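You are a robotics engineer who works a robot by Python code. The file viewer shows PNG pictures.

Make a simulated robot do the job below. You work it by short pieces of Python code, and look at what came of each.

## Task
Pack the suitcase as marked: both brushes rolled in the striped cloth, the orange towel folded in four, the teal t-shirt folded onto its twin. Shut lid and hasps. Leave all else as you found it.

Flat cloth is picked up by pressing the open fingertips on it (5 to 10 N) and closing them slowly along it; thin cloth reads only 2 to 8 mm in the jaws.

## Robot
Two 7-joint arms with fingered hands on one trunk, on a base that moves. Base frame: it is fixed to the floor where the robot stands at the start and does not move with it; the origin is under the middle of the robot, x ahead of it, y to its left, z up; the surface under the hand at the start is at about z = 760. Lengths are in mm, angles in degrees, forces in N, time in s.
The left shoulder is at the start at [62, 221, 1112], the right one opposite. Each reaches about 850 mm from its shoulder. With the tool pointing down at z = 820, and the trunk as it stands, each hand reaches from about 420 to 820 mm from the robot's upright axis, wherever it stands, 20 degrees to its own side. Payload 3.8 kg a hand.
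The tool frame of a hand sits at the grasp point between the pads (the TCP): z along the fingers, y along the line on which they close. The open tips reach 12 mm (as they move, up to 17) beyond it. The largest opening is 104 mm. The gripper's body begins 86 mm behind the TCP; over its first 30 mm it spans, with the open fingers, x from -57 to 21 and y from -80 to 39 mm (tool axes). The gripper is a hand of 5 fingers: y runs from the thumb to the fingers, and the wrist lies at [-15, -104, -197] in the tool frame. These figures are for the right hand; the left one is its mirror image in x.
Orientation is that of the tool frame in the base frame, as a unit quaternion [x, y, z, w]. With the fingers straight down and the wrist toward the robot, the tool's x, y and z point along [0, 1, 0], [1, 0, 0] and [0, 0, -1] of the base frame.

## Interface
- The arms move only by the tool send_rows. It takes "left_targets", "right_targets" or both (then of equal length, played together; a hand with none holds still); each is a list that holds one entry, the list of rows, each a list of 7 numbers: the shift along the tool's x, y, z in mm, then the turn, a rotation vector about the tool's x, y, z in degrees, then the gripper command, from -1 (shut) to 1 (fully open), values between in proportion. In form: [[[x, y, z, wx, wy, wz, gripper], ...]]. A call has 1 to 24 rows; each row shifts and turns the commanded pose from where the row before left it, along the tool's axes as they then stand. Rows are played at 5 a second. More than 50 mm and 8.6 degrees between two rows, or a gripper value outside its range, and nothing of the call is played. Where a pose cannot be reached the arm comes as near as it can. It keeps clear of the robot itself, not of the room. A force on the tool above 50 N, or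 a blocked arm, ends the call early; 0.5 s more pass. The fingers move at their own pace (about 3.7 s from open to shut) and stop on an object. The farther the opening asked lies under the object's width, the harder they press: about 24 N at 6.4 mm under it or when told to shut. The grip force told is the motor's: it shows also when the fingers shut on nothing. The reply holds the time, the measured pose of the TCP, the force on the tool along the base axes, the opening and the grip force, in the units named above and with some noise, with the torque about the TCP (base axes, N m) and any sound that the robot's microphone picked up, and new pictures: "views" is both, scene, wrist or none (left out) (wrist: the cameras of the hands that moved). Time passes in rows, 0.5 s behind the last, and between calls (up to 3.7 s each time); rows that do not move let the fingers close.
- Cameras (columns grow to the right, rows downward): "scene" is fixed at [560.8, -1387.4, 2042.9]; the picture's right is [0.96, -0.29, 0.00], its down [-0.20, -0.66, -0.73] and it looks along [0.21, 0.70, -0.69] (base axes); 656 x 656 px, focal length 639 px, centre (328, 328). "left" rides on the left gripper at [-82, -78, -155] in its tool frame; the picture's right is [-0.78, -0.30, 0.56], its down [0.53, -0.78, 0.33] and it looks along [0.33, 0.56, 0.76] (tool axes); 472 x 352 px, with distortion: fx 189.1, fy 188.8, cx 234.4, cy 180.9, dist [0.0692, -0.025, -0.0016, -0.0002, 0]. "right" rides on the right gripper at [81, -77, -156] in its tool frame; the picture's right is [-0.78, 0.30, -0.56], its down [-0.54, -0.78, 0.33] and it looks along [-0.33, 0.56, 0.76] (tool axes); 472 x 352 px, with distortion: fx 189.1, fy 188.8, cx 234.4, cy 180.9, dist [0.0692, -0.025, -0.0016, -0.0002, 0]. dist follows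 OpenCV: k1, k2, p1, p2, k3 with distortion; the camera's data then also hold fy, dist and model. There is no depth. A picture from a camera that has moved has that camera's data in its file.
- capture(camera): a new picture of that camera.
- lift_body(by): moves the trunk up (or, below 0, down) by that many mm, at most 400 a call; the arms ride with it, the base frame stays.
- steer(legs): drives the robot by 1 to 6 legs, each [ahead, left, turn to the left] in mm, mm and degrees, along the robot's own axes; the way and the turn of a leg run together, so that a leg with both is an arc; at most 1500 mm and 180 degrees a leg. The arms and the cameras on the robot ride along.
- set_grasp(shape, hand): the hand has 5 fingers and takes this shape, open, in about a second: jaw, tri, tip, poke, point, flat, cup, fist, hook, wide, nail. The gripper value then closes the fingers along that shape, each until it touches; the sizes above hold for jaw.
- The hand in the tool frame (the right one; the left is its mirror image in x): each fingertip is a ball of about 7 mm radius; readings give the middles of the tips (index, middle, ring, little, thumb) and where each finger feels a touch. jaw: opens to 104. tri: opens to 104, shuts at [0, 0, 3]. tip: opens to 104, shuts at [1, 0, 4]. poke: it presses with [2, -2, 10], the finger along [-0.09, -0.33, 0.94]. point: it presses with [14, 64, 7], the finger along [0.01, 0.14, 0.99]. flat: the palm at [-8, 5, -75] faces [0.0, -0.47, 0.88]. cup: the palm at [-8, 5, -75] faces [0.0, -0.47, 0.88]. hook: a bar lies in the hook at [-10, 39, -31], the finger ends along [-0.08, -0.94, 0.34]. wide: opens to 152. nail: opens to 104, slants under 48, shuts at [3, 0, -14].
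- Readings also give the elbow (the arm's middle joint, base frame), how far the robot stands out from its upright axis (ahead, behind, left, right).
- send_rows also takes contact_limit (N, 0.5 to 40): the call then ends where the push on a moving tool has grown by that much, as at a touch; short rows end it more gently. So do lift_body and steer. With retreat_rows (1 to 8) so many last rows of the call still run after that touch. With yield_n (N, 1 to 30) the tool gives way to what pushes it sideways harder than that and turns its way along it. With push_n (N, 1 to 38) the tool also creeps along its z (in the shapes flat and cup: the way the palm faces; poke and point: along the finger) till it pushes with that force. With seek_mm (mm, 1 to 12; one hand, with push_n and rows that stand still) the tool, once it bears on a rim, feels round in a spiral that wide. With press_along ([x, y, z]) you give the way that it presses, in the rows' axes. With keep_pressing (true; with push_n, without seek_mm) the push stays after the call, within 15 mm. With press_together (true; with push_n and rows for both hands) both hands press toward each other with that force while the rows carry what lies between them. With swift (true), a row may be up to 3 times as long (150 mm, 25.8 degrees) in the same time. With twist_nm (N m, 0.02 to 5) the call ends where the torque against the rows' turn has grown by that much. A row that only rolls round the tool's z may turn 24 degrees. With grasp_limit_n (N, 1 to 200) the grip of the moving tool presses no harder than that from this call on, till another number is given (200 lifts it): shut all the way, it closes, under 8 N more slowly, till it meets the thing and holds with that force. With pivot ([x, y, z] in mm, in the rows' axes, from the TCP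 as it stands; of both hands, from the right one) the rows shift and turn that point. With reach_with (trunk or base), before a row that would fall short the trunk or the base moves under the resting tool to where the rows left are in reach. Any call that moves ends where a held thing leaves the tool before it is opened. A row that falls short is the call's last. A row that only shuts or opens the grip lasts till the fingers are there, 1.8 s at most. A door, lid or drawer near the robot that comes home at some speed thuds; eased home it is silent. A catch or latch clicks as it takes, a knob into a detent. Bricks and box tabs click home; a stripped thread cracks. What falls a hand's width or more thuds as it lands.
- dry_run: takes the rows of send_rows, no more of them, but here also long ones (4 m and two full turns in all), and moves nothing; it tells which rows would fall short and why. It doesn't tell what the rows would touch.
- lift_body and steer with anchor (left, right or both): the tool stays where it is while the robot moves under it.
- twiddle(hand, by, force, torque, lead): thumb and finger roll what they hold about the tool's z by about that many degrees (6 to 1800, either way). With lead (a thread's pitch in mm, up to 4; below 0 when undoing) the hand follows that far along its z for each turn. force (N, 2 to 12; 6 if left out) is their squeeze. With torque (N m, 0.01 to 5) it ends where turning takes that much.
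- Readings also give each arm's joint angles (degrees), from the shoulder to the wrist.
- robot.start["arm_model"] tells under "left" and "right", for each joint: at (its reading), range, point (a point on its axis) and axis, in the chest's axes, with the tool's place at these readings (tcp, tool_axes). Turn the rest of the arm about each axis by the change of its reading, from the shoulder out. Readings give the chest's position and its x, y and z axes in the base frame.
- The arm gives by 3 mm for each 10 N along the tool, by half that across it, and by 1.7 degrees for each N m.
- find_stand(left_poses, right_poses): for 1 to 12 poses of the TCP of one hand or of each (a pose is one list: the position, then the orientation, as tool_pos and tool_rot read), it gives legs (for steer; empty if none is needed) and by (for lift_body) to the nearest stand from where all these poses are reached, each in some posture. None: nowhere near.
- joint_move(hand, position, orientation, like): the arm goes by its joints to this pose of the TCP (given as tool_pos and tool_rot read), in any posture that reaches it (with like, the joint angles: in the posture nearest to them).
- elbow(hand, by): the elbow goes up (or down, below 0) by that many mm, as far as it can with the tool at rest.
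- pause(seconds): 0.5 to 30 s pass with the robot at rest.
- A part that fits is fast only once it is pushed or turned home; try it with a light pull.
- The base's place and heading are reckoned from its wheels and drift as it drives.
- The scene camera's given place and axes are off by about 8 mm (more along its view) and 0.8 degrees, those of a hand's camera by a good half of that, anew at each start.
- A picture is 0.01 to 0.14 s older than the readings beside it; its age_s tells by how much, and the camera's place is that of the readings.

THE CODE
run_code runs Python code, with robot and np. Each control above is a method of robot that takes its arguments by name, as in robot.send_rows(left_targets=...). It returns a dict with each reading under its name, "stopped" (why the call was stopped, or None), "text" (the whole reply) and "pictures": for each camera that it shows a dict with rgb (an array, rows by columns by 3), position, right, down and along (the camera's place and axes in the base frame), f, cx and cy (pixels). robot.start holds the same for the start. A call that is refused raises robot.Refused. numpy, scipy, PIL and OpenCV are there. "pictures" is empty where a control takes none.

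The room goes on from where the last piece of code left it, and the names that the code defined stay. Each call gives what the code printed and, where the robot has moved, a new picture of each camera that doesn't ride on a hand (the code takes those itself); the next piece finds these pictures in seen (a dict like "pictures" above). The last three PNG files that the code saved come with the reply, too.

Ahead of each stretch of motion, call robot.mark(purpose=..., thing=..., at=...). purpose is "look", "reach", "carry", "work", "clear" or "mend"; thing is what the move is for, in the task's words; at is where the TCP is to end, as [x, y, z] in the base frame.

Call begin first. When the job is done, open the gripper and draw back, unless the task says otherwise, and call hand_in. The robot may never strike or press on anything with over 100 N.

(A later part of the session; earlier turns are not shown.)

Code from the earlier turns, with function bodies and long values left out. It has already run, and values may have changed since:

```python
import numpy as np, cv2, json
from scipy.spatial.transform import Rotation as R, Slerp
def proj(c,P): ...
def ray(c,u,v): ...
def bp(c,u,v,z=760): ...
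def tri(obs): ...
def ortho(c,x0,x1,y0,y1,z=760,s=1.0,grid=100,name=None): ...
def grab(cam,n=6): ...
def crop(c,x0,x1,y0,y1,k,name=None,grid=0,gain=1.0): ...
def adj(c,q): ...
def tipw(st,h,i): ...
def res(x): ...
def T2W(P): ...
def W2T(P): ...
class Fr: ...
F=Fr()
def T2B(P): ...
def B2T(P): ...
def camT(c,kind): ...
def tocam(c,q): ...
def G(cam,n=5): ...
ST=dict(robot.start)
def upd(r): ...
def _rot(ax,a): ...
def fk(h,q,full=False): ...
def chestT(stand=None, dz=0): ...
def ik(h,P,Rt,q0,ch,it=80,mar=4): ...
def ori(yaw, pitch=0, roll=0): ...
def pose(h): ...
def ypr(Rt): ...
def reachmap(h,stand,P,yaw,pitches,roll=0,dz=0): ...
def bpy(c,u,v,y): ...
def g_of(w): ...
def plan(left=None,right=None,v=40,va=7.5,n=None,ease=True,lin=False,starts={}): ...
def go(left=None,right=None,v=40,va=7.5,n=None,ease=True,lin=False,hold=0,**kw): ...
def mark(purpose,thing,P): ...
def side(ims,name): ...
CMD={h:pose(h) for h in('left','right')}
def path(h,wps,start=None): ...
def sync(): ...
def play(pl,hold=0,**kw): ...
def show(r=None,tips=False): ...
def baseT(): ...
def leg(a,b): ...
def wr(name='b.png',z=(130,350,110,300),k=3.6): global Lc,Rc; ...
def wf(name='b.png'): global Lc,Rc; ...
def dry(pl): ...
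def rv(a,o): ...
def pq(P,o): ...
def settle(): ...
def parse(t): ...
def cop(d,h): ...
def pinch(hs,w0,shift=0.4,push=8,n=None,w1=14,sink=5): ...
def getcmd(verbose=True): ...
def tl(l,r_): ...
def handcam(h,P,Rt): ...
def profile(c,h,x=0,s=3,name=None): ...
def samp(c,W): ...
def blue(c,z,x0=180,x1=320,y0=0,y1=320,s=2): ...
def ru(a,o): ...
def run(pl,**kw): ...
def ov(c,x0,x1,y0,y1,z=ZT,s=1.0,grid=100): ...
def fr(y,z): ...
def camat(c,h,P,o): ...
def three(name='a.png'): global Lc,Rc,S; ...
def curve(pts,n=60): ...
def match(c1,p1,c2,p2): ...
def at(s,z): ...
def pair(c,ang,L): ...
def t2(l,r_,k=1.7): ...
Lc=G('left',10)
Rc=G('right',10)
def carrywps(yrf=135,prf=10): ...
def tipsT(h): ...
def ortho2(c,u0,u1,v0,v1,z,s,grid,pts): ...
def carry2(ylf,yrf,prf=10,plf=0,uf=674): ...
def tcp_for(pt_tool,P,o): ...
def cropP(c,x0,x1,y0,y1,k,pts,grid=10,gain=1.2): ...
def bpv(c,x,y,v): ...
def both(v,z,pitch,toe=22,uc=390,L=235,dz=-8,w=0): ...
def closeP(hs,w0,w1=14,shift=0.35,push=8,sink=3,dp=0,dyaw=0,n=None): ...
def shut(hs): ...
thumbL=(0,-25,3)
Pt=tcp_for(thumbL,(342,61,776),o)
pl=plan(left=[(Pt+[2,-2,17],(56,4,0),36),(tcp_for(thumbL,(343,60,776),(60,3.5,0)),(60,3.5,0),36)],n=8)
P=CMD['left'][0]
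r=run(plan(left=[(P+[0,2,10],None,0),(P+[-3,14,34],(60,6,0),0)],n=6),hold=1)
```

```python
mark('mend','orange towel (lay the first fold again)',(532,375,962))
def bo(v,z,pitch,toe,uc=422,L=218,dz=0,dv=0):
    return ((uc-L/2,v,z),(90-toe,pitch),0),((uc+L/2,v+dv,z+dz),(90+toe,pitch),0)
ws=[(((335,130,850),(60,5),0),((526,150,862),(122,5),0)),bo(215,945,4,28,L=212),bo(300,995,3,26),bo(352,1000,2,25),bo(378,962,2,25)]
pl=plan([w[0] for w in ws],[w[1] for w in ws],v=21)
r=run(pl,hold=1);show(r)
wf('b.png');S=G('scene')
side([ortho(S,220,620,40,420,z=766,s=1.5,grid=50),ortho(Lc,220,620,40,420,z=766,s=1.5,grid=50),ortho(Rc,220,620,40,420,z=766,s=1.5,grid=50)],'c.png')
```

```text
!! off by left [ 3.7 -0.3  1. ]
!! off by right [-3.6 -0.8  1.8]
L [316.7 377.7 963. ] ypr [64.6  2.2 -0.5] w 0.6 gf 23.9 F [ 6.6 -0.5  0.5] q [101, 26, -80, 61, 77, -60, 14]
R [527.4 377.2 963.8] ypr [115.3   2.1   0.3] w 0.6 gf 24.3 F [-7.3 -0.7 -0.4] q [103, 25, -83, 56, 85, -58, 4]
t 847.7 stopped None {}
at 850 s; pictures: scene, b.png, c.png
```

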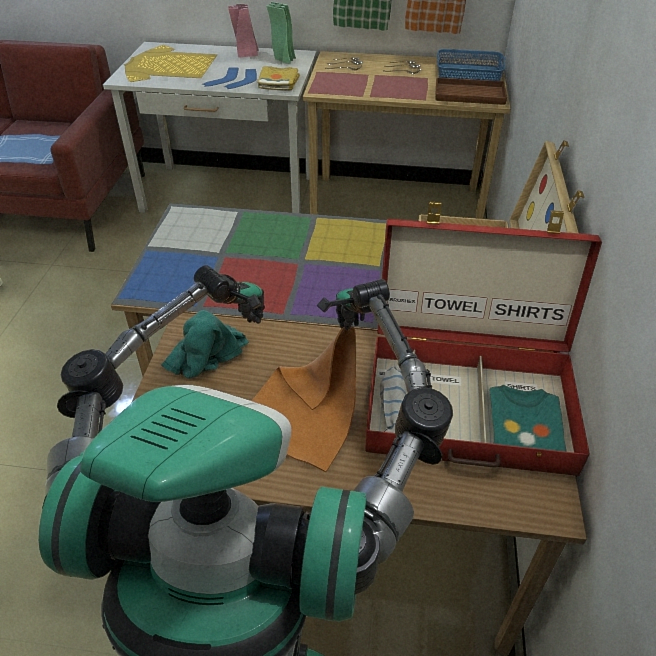

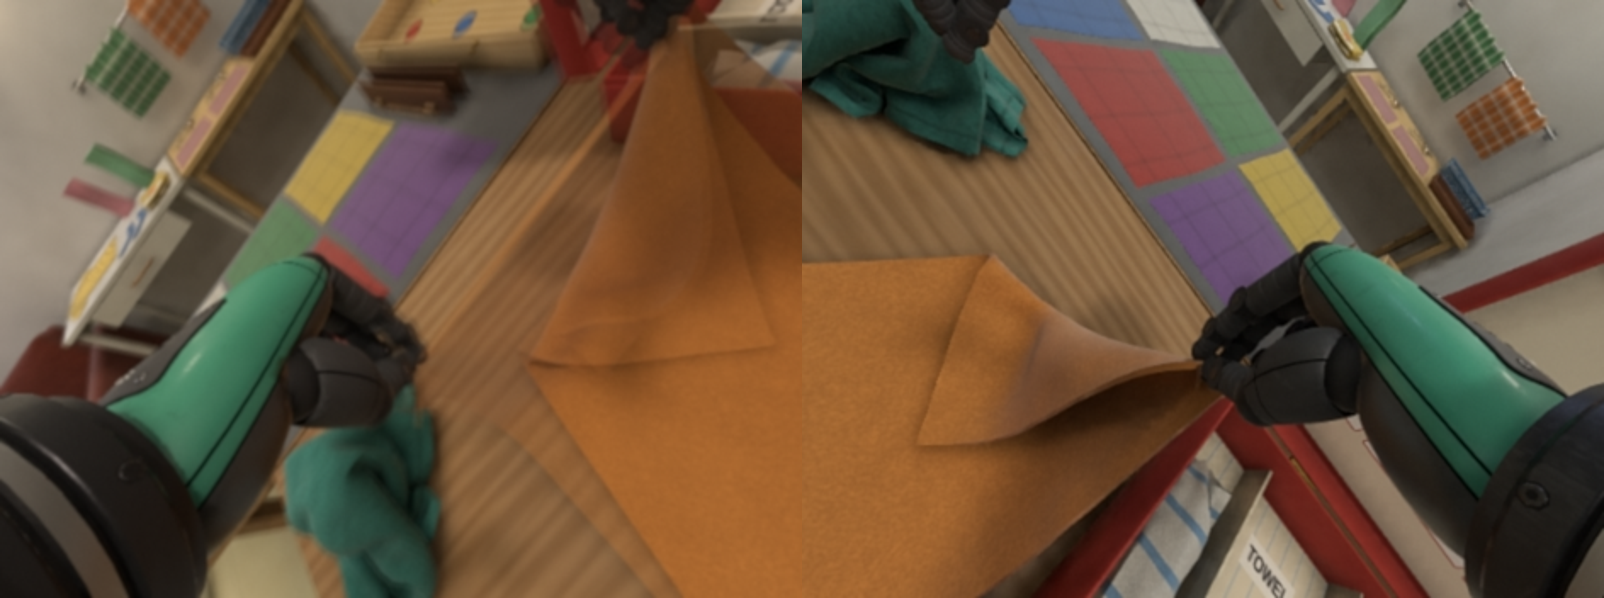

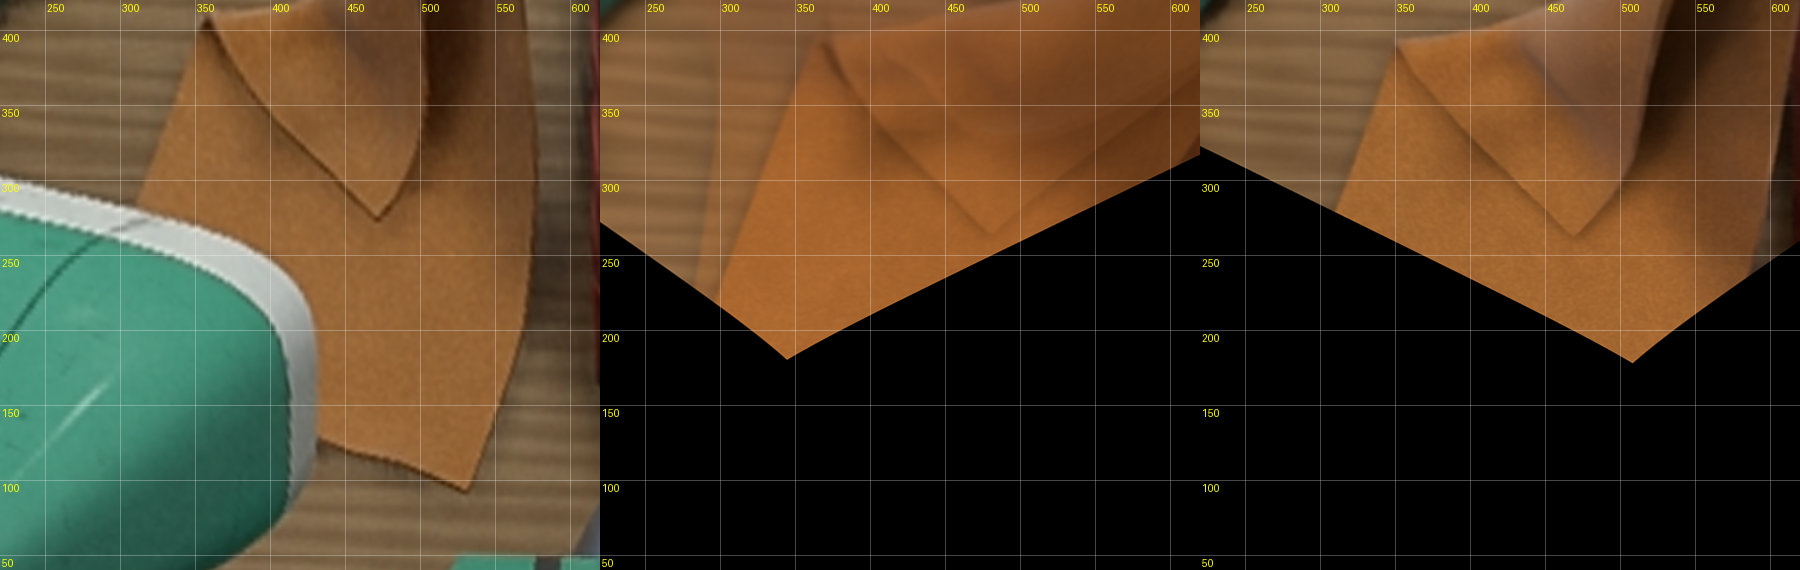

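```python
getcmd(False)
mark('mend','orange towel (slide its front edge over the table edge)',(503,178,782))
pl=plan(left=[((320,300,920),(40,0),20),((335,225,850),(10,0),30)],right=[((545,410,900),(122,2),0),((560,425,830),(130,2),0)],v=28)
r=run(pl)
r=go(right=[(None,None,30)],n=1,hold=2)
pl=plan(left=[((340,228,835),(5,0),30),((345,230,820),(0,0),30)],right=[((545,330,885),(140,0),30),((508,178,825),(152,0),30)],v=30)
r=run(pl,hold=1);show(r)
wf('b.png');S=G('scene')
side([ortho(S,200,620,40,460,z=766,s=1.45,grid=50),ortho(Lc,200,620,40,460,z=766,s=1.45,grid=50),ortho(Rc,200,620,40,460,z=766,s=1.45,grid=50)],'c.png')
```

```text
NOT RUN: right hand would fall short: row 6, 7, 8 (row 6: the arm is stretched; short by 9.0 mm and 1.0 degrees; the last pose is in reach with the trunk moved by -50.0 mm; with reach_with the robot looks for a place from which the rows are in reach)
Traceback (most recent call last):
  File "code257", line 4, in <module>
    r=run(pl)
  File "code61", line 4, in run
    if 'short' in t or 'would' in t: print('NOT RUN:',t);raise RuntimeError('reach')
                                                         ^^^^^^^^^^^^^^^^^^^^^^^^^^^
RuntimeError: reach
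at 850 s; pictures: scene
```

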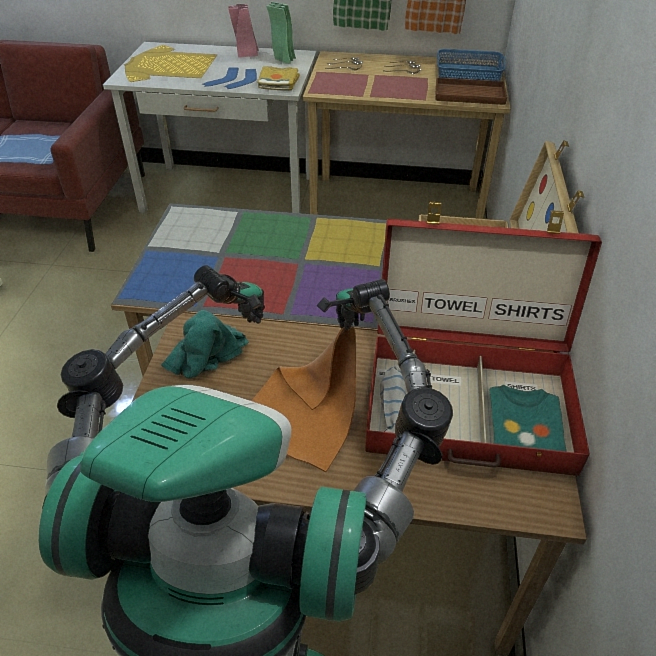

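```python
pl=plan(left=[((320,300,920),(40,0),20),((335,225,850),(10,0),30)],right=[((540,405,900),(114,9),0),((550,420,835),(114,16),0)],v=28)
r=run(pl)
r=go(right=[(None,None,30)],n=1,hold=2)
pl=plan(left=[((340,228,835),(5,0),30),((345,230,820),(0,0),30)],right=[((540,330,890),(132,6),30),((508,178,825),(152,0),30)],v=30)
r=run(pl,hold=1);show(r)
wf('b.png');S=G('scene')
side([ortho(S,200,620,40,460,z=766,s=1.45,grid=50),ortho(Lc,200,620,40,460,z=766,s=1.45,grid=50),ortho(Rc,200,620,40,460,z=766,s=1.45,grid=50)],'c.png')
```

```text
L [346.8 230.  819.6] ypr [ 0.1  0.  -0.2] w 29.4 gf 0.0 F [-0.3 -0.5  0.7] q [83, 33, -76, 75, 104, -66, -54]
R [508.4 177.9 824.7] ypr [151.9  -0.    0. ] w 32.5 gf 0.1 F [-0.6 -0.4 -0.2] q [86, 52, -85, 101, 91, -50, -19]
t 856.2 stopped None {}
at 856 s; pictures: scene, b.png, c.png
```

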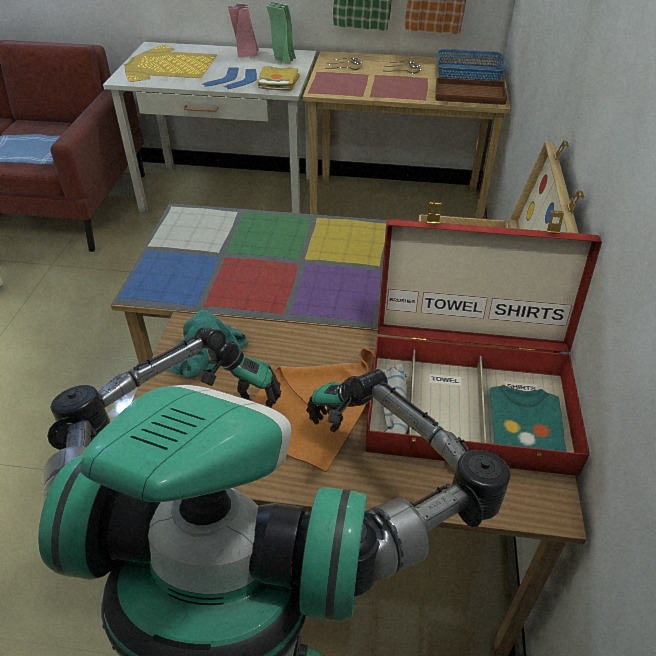

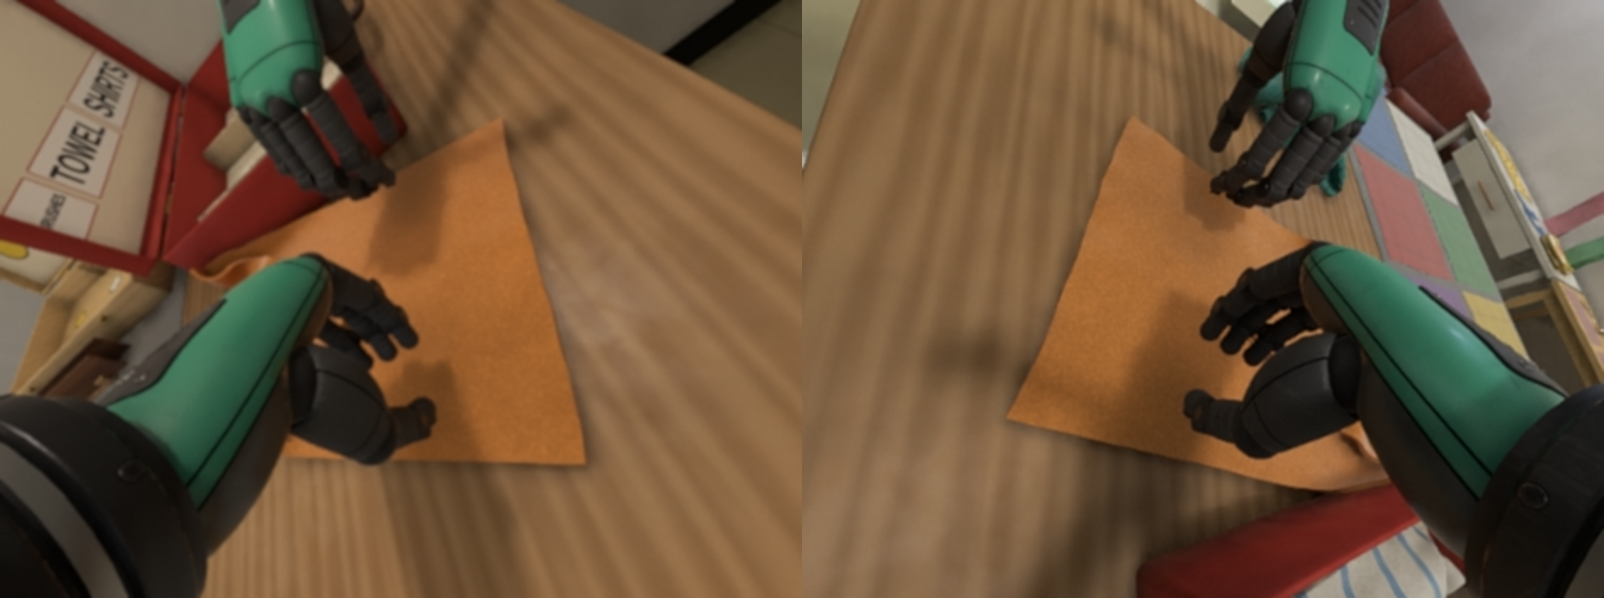

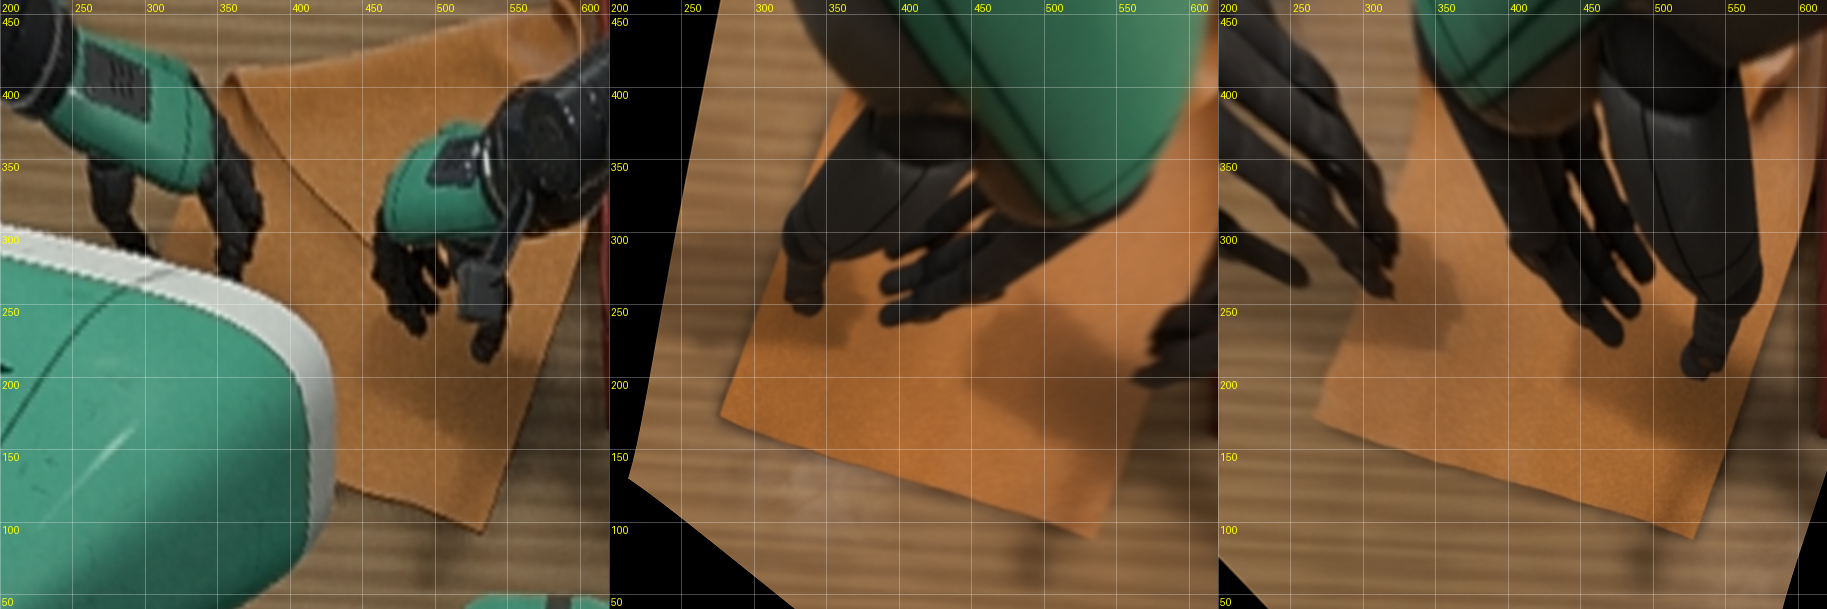

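```python
r=run(plan(left=[((324,226,795),(0,-3),30),((322,226,781),(0,-3),30)],right=[((513,159,797),(152,-3),30),((514,157,779),(152,-3),30)],v=18))
r=go(left=[(None,None,30)],right=[(None,None,30)],n=4,push_n=2.5);show(r)
zl=pose('left')[0][2];zr=pose('right')[0][2]
pl=plan(left=[((285,27,zl),(18.5,-3),30)],right=[((490,27,zr),(170.5,-3),30)],v=16);print(dry(pl))
r=play(pl,push_n=2.5);show(r)
wf('b.png')
side([ortho(Lc,200,600,-80,200,z=766,s=2.2,grid=20),ortho(Rc,200,600,-80,200,z=766,s=2.2,grid=20)],'c.png')
```

```text
L [323.7 225.8 780. ] ypr [ 0.1 -2.9 -0.2] w 30.1 gf 0.1 F [-0.3 -0.5  1.9] q [80, 34, -77, 74, 101, -65, -56]
R [514.  157.  776.9] ypr [151.9  -3.    0.1] w 28.2 gf 0.1 F [ 0.1 -0.8  2.1] q [84, 52, -89, 103, 86, -47, -16]
t 858.8 stopped None {'left_mean force': [-0.58, -0.41, 1.53], 'right_mean force': [-0.5, 0.05, 0.91]}
every row is in reach
L [284.7  27.  779. ] ypr [18.3 -2.9  0.4] w 30.1 gf 0.1 F [-0.3  0.3  1.7] q [68, 70, -80, 132, 72, -48, -9]
R [490.9  27.4 777.9] ypr [170.4  -2.8  -0.3] w 30.1 gf 0.1 F [-0.3  0.6  2.6] q [80, 62, -90, 125, 84, -48, -24]
t 862.3 stopped None {}
at 862 s; pictures: scene, b.png, c.png
```

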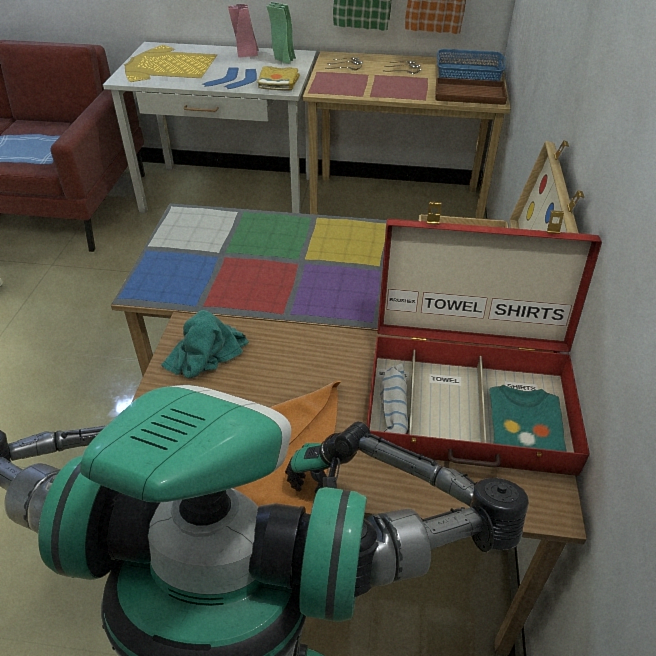

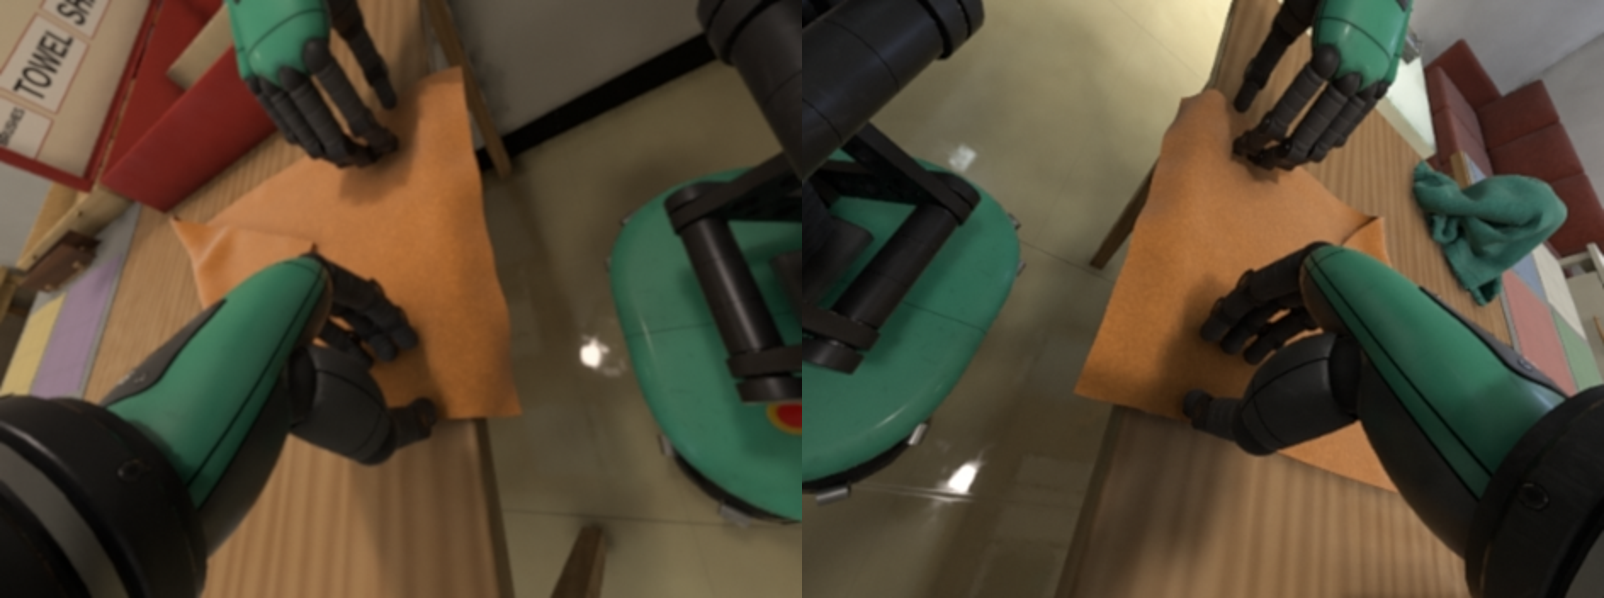

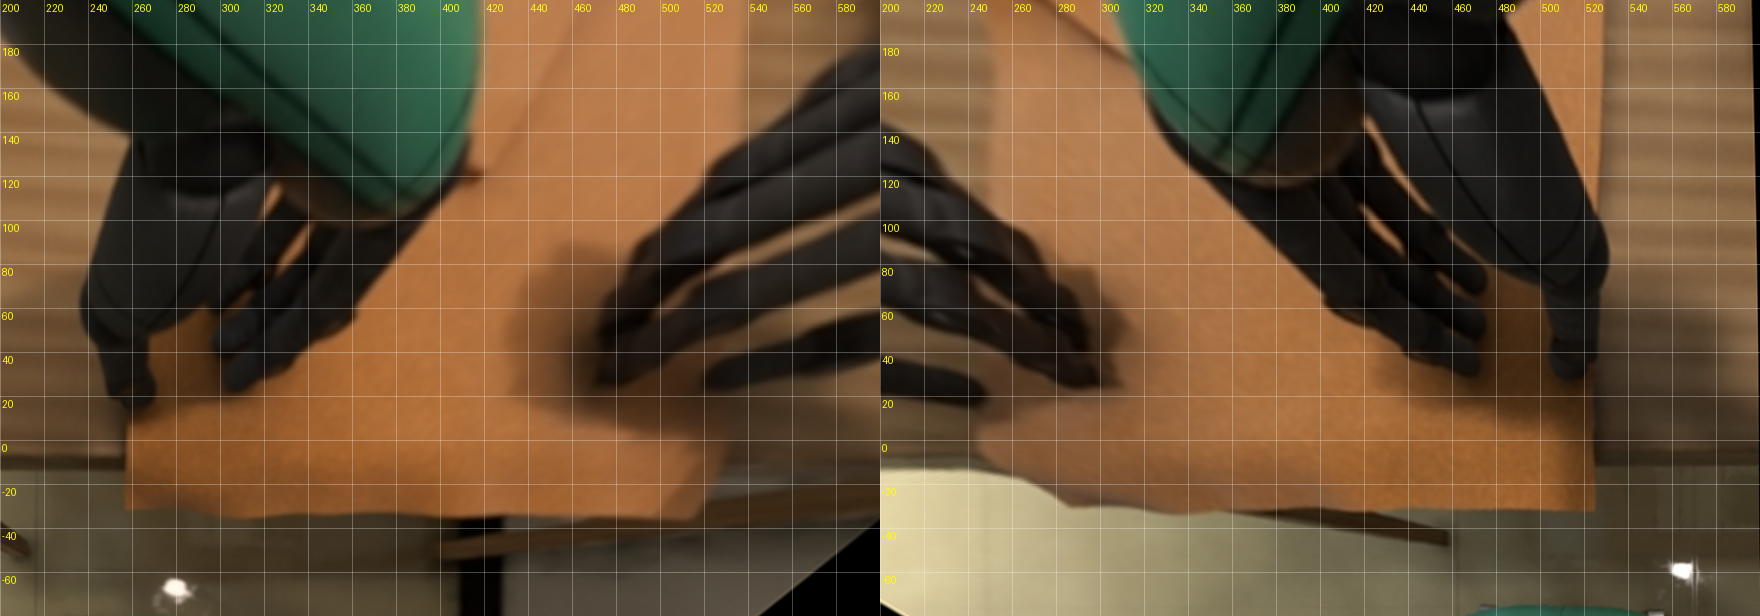

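```python
getcmd(False)
def thumbpath(h,pts):
    W=[]
    for P,o,w in pts: W.append((tcp_for((0,-(w+14)/2,3),P,o),o,w))
    return W
mark('reach','orange towel (overhanging corners)',(505,-12,780))
Lp=[((250,5,800),(22,8),40),((232,-44,778),(32,36),56),((238,-44,730),(35,45),58),((273,-20,730),(35,45),58)]
Rp=[((525,15,800),(166,8),40),((544,-46,778),(150,36),56),((538,-46,730),(145,45),58),((503,-22,730),(145,45),58)]
pl=plan(thumbpath('left',Lp),thumbpath('right',Rp),v=20)
print(dry(pl))
r=run(pl,hold=1);show(r)
print(tipsT('left'),tipsT('right'))
wf('b.png')
```

```text
left hand would fall short: row 7, 8, 9, 10, 11, 12 (row 7: joint 3, 5 at its end (1 is at the shoulder); short by 3.0 mm and 3.0 degrees; another posture of the arm reaches the last pose; with reach_with the robot looks for a place from which the rows are in reach)
NOT RUN: left hand would fall short: row 7, 8, 9, 10, 11, 12 (row 7: joint 3, 5 at its end (1 is at the shoulder); short by 3.0 mm and 3.0 degrees; another posture of the arm reaches the last pose; with reach_with the robot looks for a place from which the rows are in reach)
Traceback (most recent call last):
  File "code260", line 11, in <module>
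    r=run(pl,hold=1);show(r)
  File "code61", line 4, in run
    if 'short' in t or 'would' in t: print('NOT RUN:',t);raise RuntimeError('reach')
                                                         ^^^^^^^^^^^^^^^^^^^^^^^^^^^
RuntimeError: reach
at 862 s; pictures: scene
```

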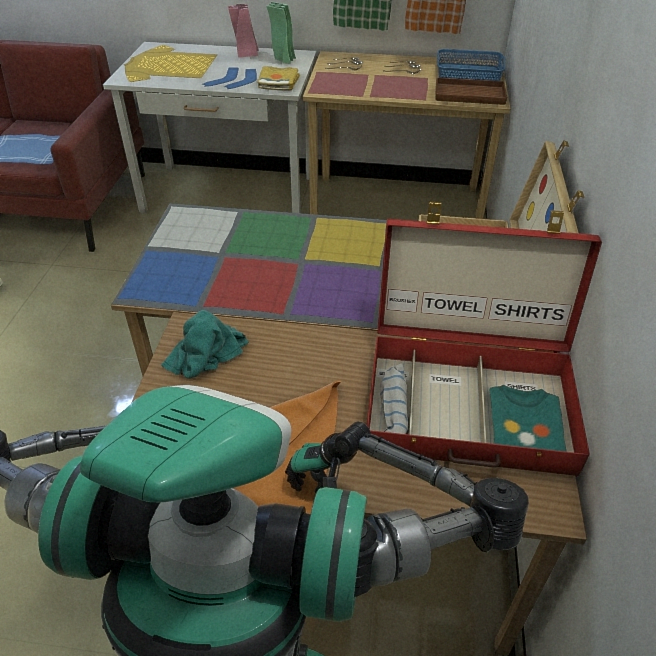

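```python
def tp_(yaw,p,w,zt=733):
    Lp=[((250,5,800),(20,6),50),((232,-44,778),(yaw,p*0.8),w),((238,-44,zt),(yaw,p),w),((273,-20,zt),(yaw,p),w),((274,-18,778),(yaw,p),30)]
    Rp=[((525,15,800),(166,6),50),((544,-46,778),(180-yaw,p*0.8),w),((538,-46,zt),(180-yaw,p),w),((503,-22,zt),(180-yaw,p),w),((502,-20,778),(180-yaw,p),30)]
    return thumbpath('left',Lp),thumbpath('right',Rp)
for a in [(18,32,74),(10,40,58)]:
    print(a,dry(plan(*tp_(*a),v=20)))
```

```text
(18, 32, 74) left hand would fall short: row 7, 8 (row 7: joint 5 at its end (1 is at the shoulder); short by 21.0 mm and 3.0 degrees; another posture of the arm reaches the last pose; with reach_with the robot looks for a place from which the rows are in reach)
(10, 40, 58) left hand would fall short: row 7, 8, 9, 10 (row 7: joint 5 at its end (1 is at the shoulder); short by 13.0 mm and 3.0 degrees; another posture of the arm reaches the last pose; with reach_with the robot looks for a place from which the rows are in reach)
at 862 s; pictures: scene
```

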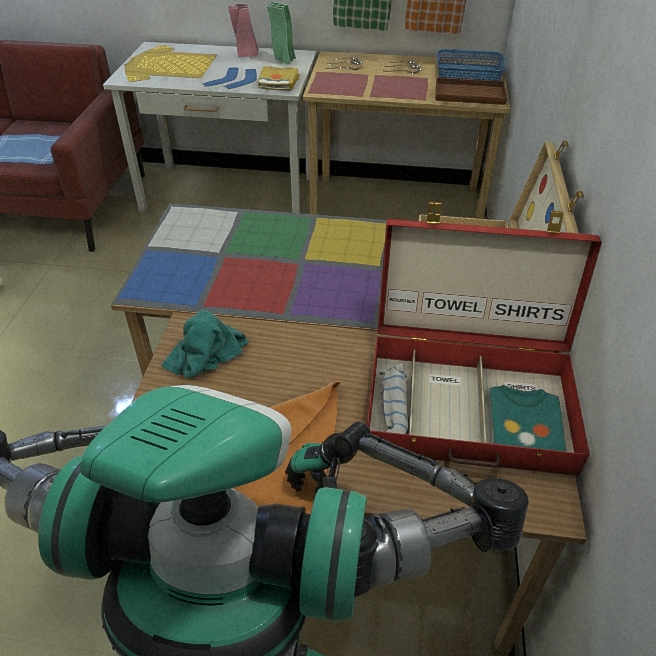

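```python
def tp_(yaw,p,w,zt=733,y0=40):
    d=np.array([np.cos(np.radians(yaw)),np.sin(np.radians(yaw))])
    a=np.array([273,-21])-36*d;b=np.array([503,-23])-36*d*[-1,1]
    Lp=[((255,5,800),(y0,2),50),((a[0]-2,a[1],778),(yaw,p*0.6),w),((a[0],a[1],zt),(yaw,p),w),((273,-21,zt),(yaw,p),w),((274,-18,778),(yaw,p),30)]
    Rp=[((525,15,800),(160,6),50),((544,-46,778),(148,p*0.8),w),((536,-45,zt),(145,p),w),((503,-23,zt),(145,p),w),((502,-20,778),(145,p),30)]
    return thumbpath('left',Lp),thumbpath('right',Rp)
for a in [(50,29,78),(44,24,92)]:
    print(a,dry(plan(*tp_(*a),v=20)))
```

```text
(50, 29, 78) left hand would fall short: row 5, 6, 7 (row 5: joint 4 at its end (1 is at the shoulder); short by 17.0 mm and 6.0 degrees; the last pose is in reach with the trunk moved by 50.0 mm; with reach_with the robot looks for a place from which the rows are in reach)
(44, 24, 92) left hand would fall short: row 5, 6 (row 5: joint 4 at its end (1 is at the shoulder); short by 16.0 mm and 4.0 degrees; the last pose is in reach with the trunk moved by 50.0 mm; with reach_with the robot looks for a place from which the rows are in reach)
at 862 s; pictures: scene
```

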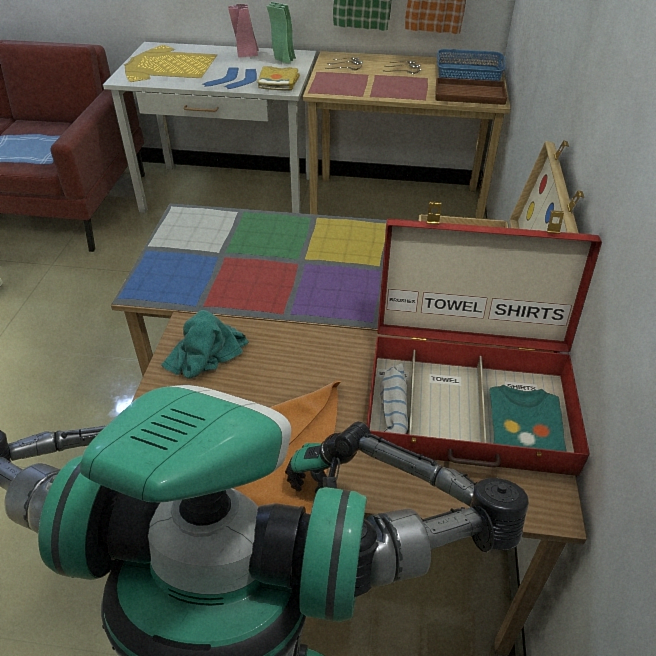

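```python
from scipy.optimize import least_squares
AM=robot.start['arm_model']
def fk(h,q,chest=None):
    m=AM[h];Rr=np.eye(3);t=np.zeros(3);el=None
    for i in range(7):
        a=np.array(m['axis'][i]);a=a/np.linalg.norm(a);p=np.array(m['point'][i])
        if i==3: el=Rr@p+t
        Ri=R.from_rotvec(a*np.radians(q[i]-m['at'][i])).as_matrix()
        t=t+Rr@(p-Ri@p);Rr=Rr@Ri
    P=Rr@np.array(m['tcp'])+t;Rt=Rr@np.array(m['tool_axes']).T
    cp=np.array(ST['chest position'])+(chest if chest is not None else 0);ca=np.array(ST['chest axes']).T
    return B2T(cp+ca@P),F.R.inv()*R.from_matrix(ca@Rt),B2T(cp+ca@el)
for h in('left','right'):
    P,Rt,el=fk(h,ST[h+'_joint angles']);print(P,pose(h)[0],ypr(Rt),el)
print(B2T(ST['chest position']))
def ik(h,P,Rt,q0,elz=None,chest=None):
    def f(q):
        p,r_,el=fk(h,q,chest)
        e=[*(p-P),*(np.degrees((r_*Rt.inv()).as_rotvec())*3),*((q-q0)*0.02)]
        if elz is not None:e.append((el[2]-elz)*0.3)
        return e
    s=least_squares(f,np.array(q0,float));p,r_,el=fk(h,s.x,chest);return s.x,np.linalg.norm(p-P),el
def sim(h,pl,elz=None,chest=None,k=1):
    q=np.array(ST[h+'_joint angles'],float)
    for i in range(len(pl[h]['P'])):
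        q,e,el=ik(h,pl[h]['P'][i],pl[h]['R'][i],q,elz,chest)
        if i%k==0 or i==len(pl[h]['P'])-1:print(i,np.round(q).astype(int).tolist(),round(e,1),np.round(el))
sim('left',plan(*tp_(36,26,86,y0=28),v=20))
```

```text
[284.1  27.1 779.3] [284.7  27.  779. ] [18.2 -2.9  0.4] [ -90.4 -152.6 1038.4]
[490.7  27.5 778.3] [490.9  27.4 777.9] [170.5  -2.7  -0.4] [ 860.3 -146.5 1043.3]
[ 388.9 -320.2 1110.8]
0 [68, 72, -79, 134, 72, -47, -6] 0.0 [ -94. -158. 1043.]
1 [67, 75, -78, 137, 68, -45, 1] 0.0 [-102. -172. 1052.]
2 [65, 79, -79, 141, 62, -39, 8] 0.0 [-109. -192. 1060.]
3 [61, 85, -81, 145, 49, -30, 16] 0.0 [-117. -217. 1072.]
4 [56, 89, -84, 147, 30, -22, 32] 0.0 [-121. -235. 1082.]
5 [52, 89, -87, 145, 4, -14, 52] 0.0 [-121. -238. 1080.]
6 [44, 88, -85, 140, -42, -11, 93] 0.0 [-120. -237. 1071.]
7 [43, 86, -84, 139, -48, -12, 98] 0.0 [-118. -232. 1062.]
8 [50, 81, -89, 138, -32, -14, 84] 0.0 [-112. -213. 1046.]
9 [52, 81, -90, 138, -30, -14, 82] 0.0 [-112. -212. 1047.]
10 [53, 85, -90, 141, -28, -13, 81] 0.0 [-118. -225. 1064.]
11 [53, 89, -89, 144, -29, -11, 83] 0.0 [-121. -238. 1079.]
at 862 s; pictures: none, as the robot has not moved
```

```python
def tp_(yaw,p,w,zt=731,y0=38):
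    d=np.array([np.cos(np.radians(yaw)),np.sin(np.radians(yaw))])
    a=np.array([273,-21])-36*d;b=np.array([503,-23])-36*d*[-1,1]
    Lp=[((255,5,800),(y0,2),46),((a[0]-2,a[1],780),(yaw+4,p*0.6),w),((a[0],a[1],zt),(yaw,p),w),((273,-21,zt),(yaw,p),w)]
    Rp=[((521,5,800),(180-y0,2),46),((b[0]+2,b[1],780),(176-yaw,p*0.6),w),((b[0],b[1],zt),(180-yaw,p),w),((503,-23,zt),(180-yaw,p),w)]
    return thumbpath('left',Lp),thumbpath('right',Rp)
pl=plan(*tp_(42,42,60),v=20)
sim('left',pl,chest=np.array([0,0,60]));sim('right',pl,chest=np.array([0,0,60]),k=3)
print('low elbow');sim('left',plan(*tp_(20,42,60,y0=20),v=20),elz=860,k=2)
```

```text
0 [62, 67, -83, 127, 64, -42, -6] 0.0 [ -84. -152. 1079.]
1 [61, 69, -82, 130, 59, -41, 1] 0.0 [ -89. -160. 1083.]
2 [59, 71, -81, 132, 53, -40, 9] 0.0 [ -93. -168. 1086.]
3 [57, 73, -80, 134, 47, -40, 18] 0.0 [ -97. -175. 1088.]
4 [54, 75, -79, 136, 38, -36, 26] 0.0 [-102. -188. 1092.]
5 [46, 80, -78, 139, 20, -27, 40] 0.0 [-111. -212. 1104.]
6 [36, 85, -77, 141, -14, -22, 68] 0.0 [-117. -231. 1116.]
7 [30, 86, -78, 140, -51, -24, 100] 0.0 [-119. -240. 1121.]
8 [27, 85, -81, 135, -82, -27, 126] 0.0 [-117. -241. 1110.]
9 [26, 80, -85, 126, -104, -34, 144] 0.0 [-112. -238. 1087.]
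10 [26, 78, -86, 122, -112, -38, 150] 0.0 [-108. -235. 1076.]
11 [27, 75, -85, 121, -109, -36, 148] 0.0 [-103. -230. 1064.]
12 [28, 73, -84, 121, -107, -34, 146] 0.0 [-100. -226. 1056.]
0 [74, 60, -93, 121, 76, -42, -21] 0.0 [ 854. -146. 1083.]
3 [68, 66, -89, 131, 52, -40, 14] 0.0 [ 872. -179. 1085.]
6 [43, 79, -80, 139, -1, -22, 54] 0.0 [ 895. -253. 1095.]
9 [27, 77, -82, 125, -107, -28, 146] 0.0 [ 890. -270. 1072.]
12 [29, 69, -82, 119, -110, -28, 149] 0.0 [ 876. -256. 1041.]
low elbow
0 [10, 35, -14, 134, 56, -86, -28] 0.0 [   8. -240.  860.]
2 [-4, 34, -2, 140, 62, -79, -34] 0.0 [   8. -299.  860.]
4 [-22, 21, 13, 141, 74, -72, -55] 0.0 [  56. -390.  860.]
6 [-25, 14, 16, 128, 92, -72, -79] 0.0 [  84. -412.  860.]
8 [-24, 18, 11, 124, 98, -67, -85] 0.0 [  71. -403.  860.]
9 [-23, 20, 7, 124, 98, -63, -84] 0.0 [  63. -397.  860.]
at 862 s; pictures: none, as the robot has not moved
```

```python
r=upd(robot.elbow(hand='left',by=-130));show(r)
r=upd(robot.elbow(hand='right',by=-130));show(r)
getcmd()
pl=plan(*tp_(28,43,60,y0=22),v=20);print(dry(pl))
```

```text
L [284.8  27.3 779. ] ypr [18.4 -2.8  0. ] w 30.1 gf 0.0 F [-0.8 -0.5  1.1] q [19, 50, -26, 132, 63, -73, -21]
R [491.   27.4 778. ] ypr [170.4  -2.7  -0.2] w 30.1 gf 0.1 F [-0.4  0.4  2.6] q [80, 62, -90, 125, 84, -48, -24]
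t 864.0 stopped None {}
L [284.9  27.3 778.9] ypr [18.3 -2.9  0.2] w 31.0 gf 0.1 F [-0.4 -0.2  0.9] q [19, 50, -27, 132, 62, -73, -21]
R [490.4  27.3 779. ] ypr [170.7  -2.7  -0.2] w 29.4 gf 0.0 F [ 0.2 -0.1  5.4] q [31, 46, -37, 125, 69, -76, -31]
t 865.9 stopped None {}
left cmd [284.3  26.8 779.1] [18.4 -3.1  0.2] tracked [284.3  26.8 779.1] meas [284.9  27.3 778.9]
right cmd [490.1  27.2 776.8] [170.7  -3.   -0.1] tracked [490.   27.6 777. ] meas [490.4  27.3 779. ]
every row is in reach
at 866 s; pictures: scene
```

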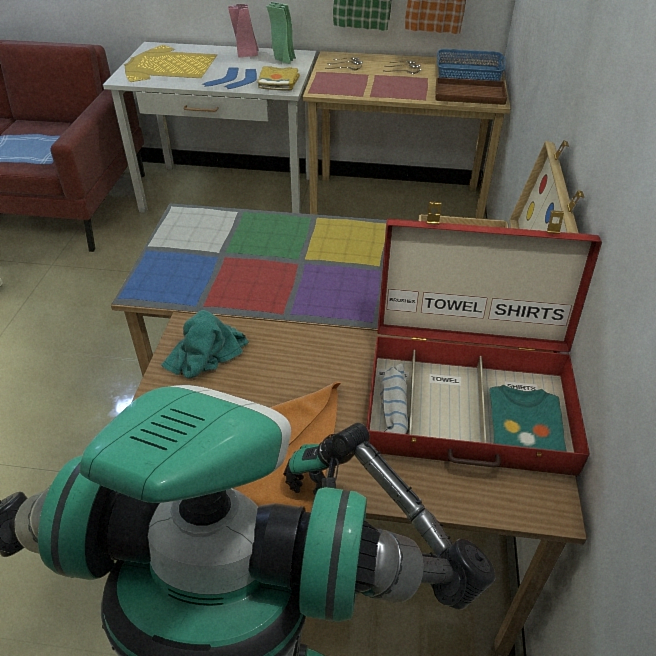

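```python
Lw,Rw=tp_(28,43,60,y0=22)
r=run(plan(Lw[:3],Rw[:3],v=22));show(r)
r=play(plan(Lw[3:],Rw[3:],v=10,ease=False),hold=1,contact_limit=5);show(r)
print(tipsT('left'),tipsT('right'))
wf('b.png')
```

```text
L [263.1 -25.8 757.7] ypr [28.  43.2  0.2] w 58.6 gf 0.0 F [-0.8 -1.   1. ] q [-36, 33, 9, 127, 116, -46, -96]
R [513.  -27.8 758.6] ypr [151.9  43.    0.2] w 59.5 gf 0.2 F [-0.7 -0.9 -0.4] q [-30, 41, 2, 126, 118, -42, -95]
t 868.2 stopped None {}
L [295.4  -9.5 757.9] ypr [28.  42.9  0.1] w 58.6 gf 0.1 F [-0.9 -1.   0.7] q [-30, 35, 1, 127, 111, -40, -91]
R [481.7 -11.2 758.5] ypr [151.9  42.9   0.2] w 59.5 gf 0.0 F [-0.7 -0.8 -0.9] q [-22, 41, -7, 125, 112, -37, -89]
t 870.1 stopped None {}
[[324.5  -0.8 780.8]
 [316.3  13.7 780.2]
 [306.7  28.1 783. ]
 [293.6  38.2 793.6]
 [272.4 -21.8 730.3]] [[452.4  -2.4 781.2]
 [459.9  12.4 780.5]
 [471.1  27.2 783.5]
 [482.6  35.8 793.9]
 [504.3 -23.1 730.5]]
at 870 s; pictures: scene, b.png
```

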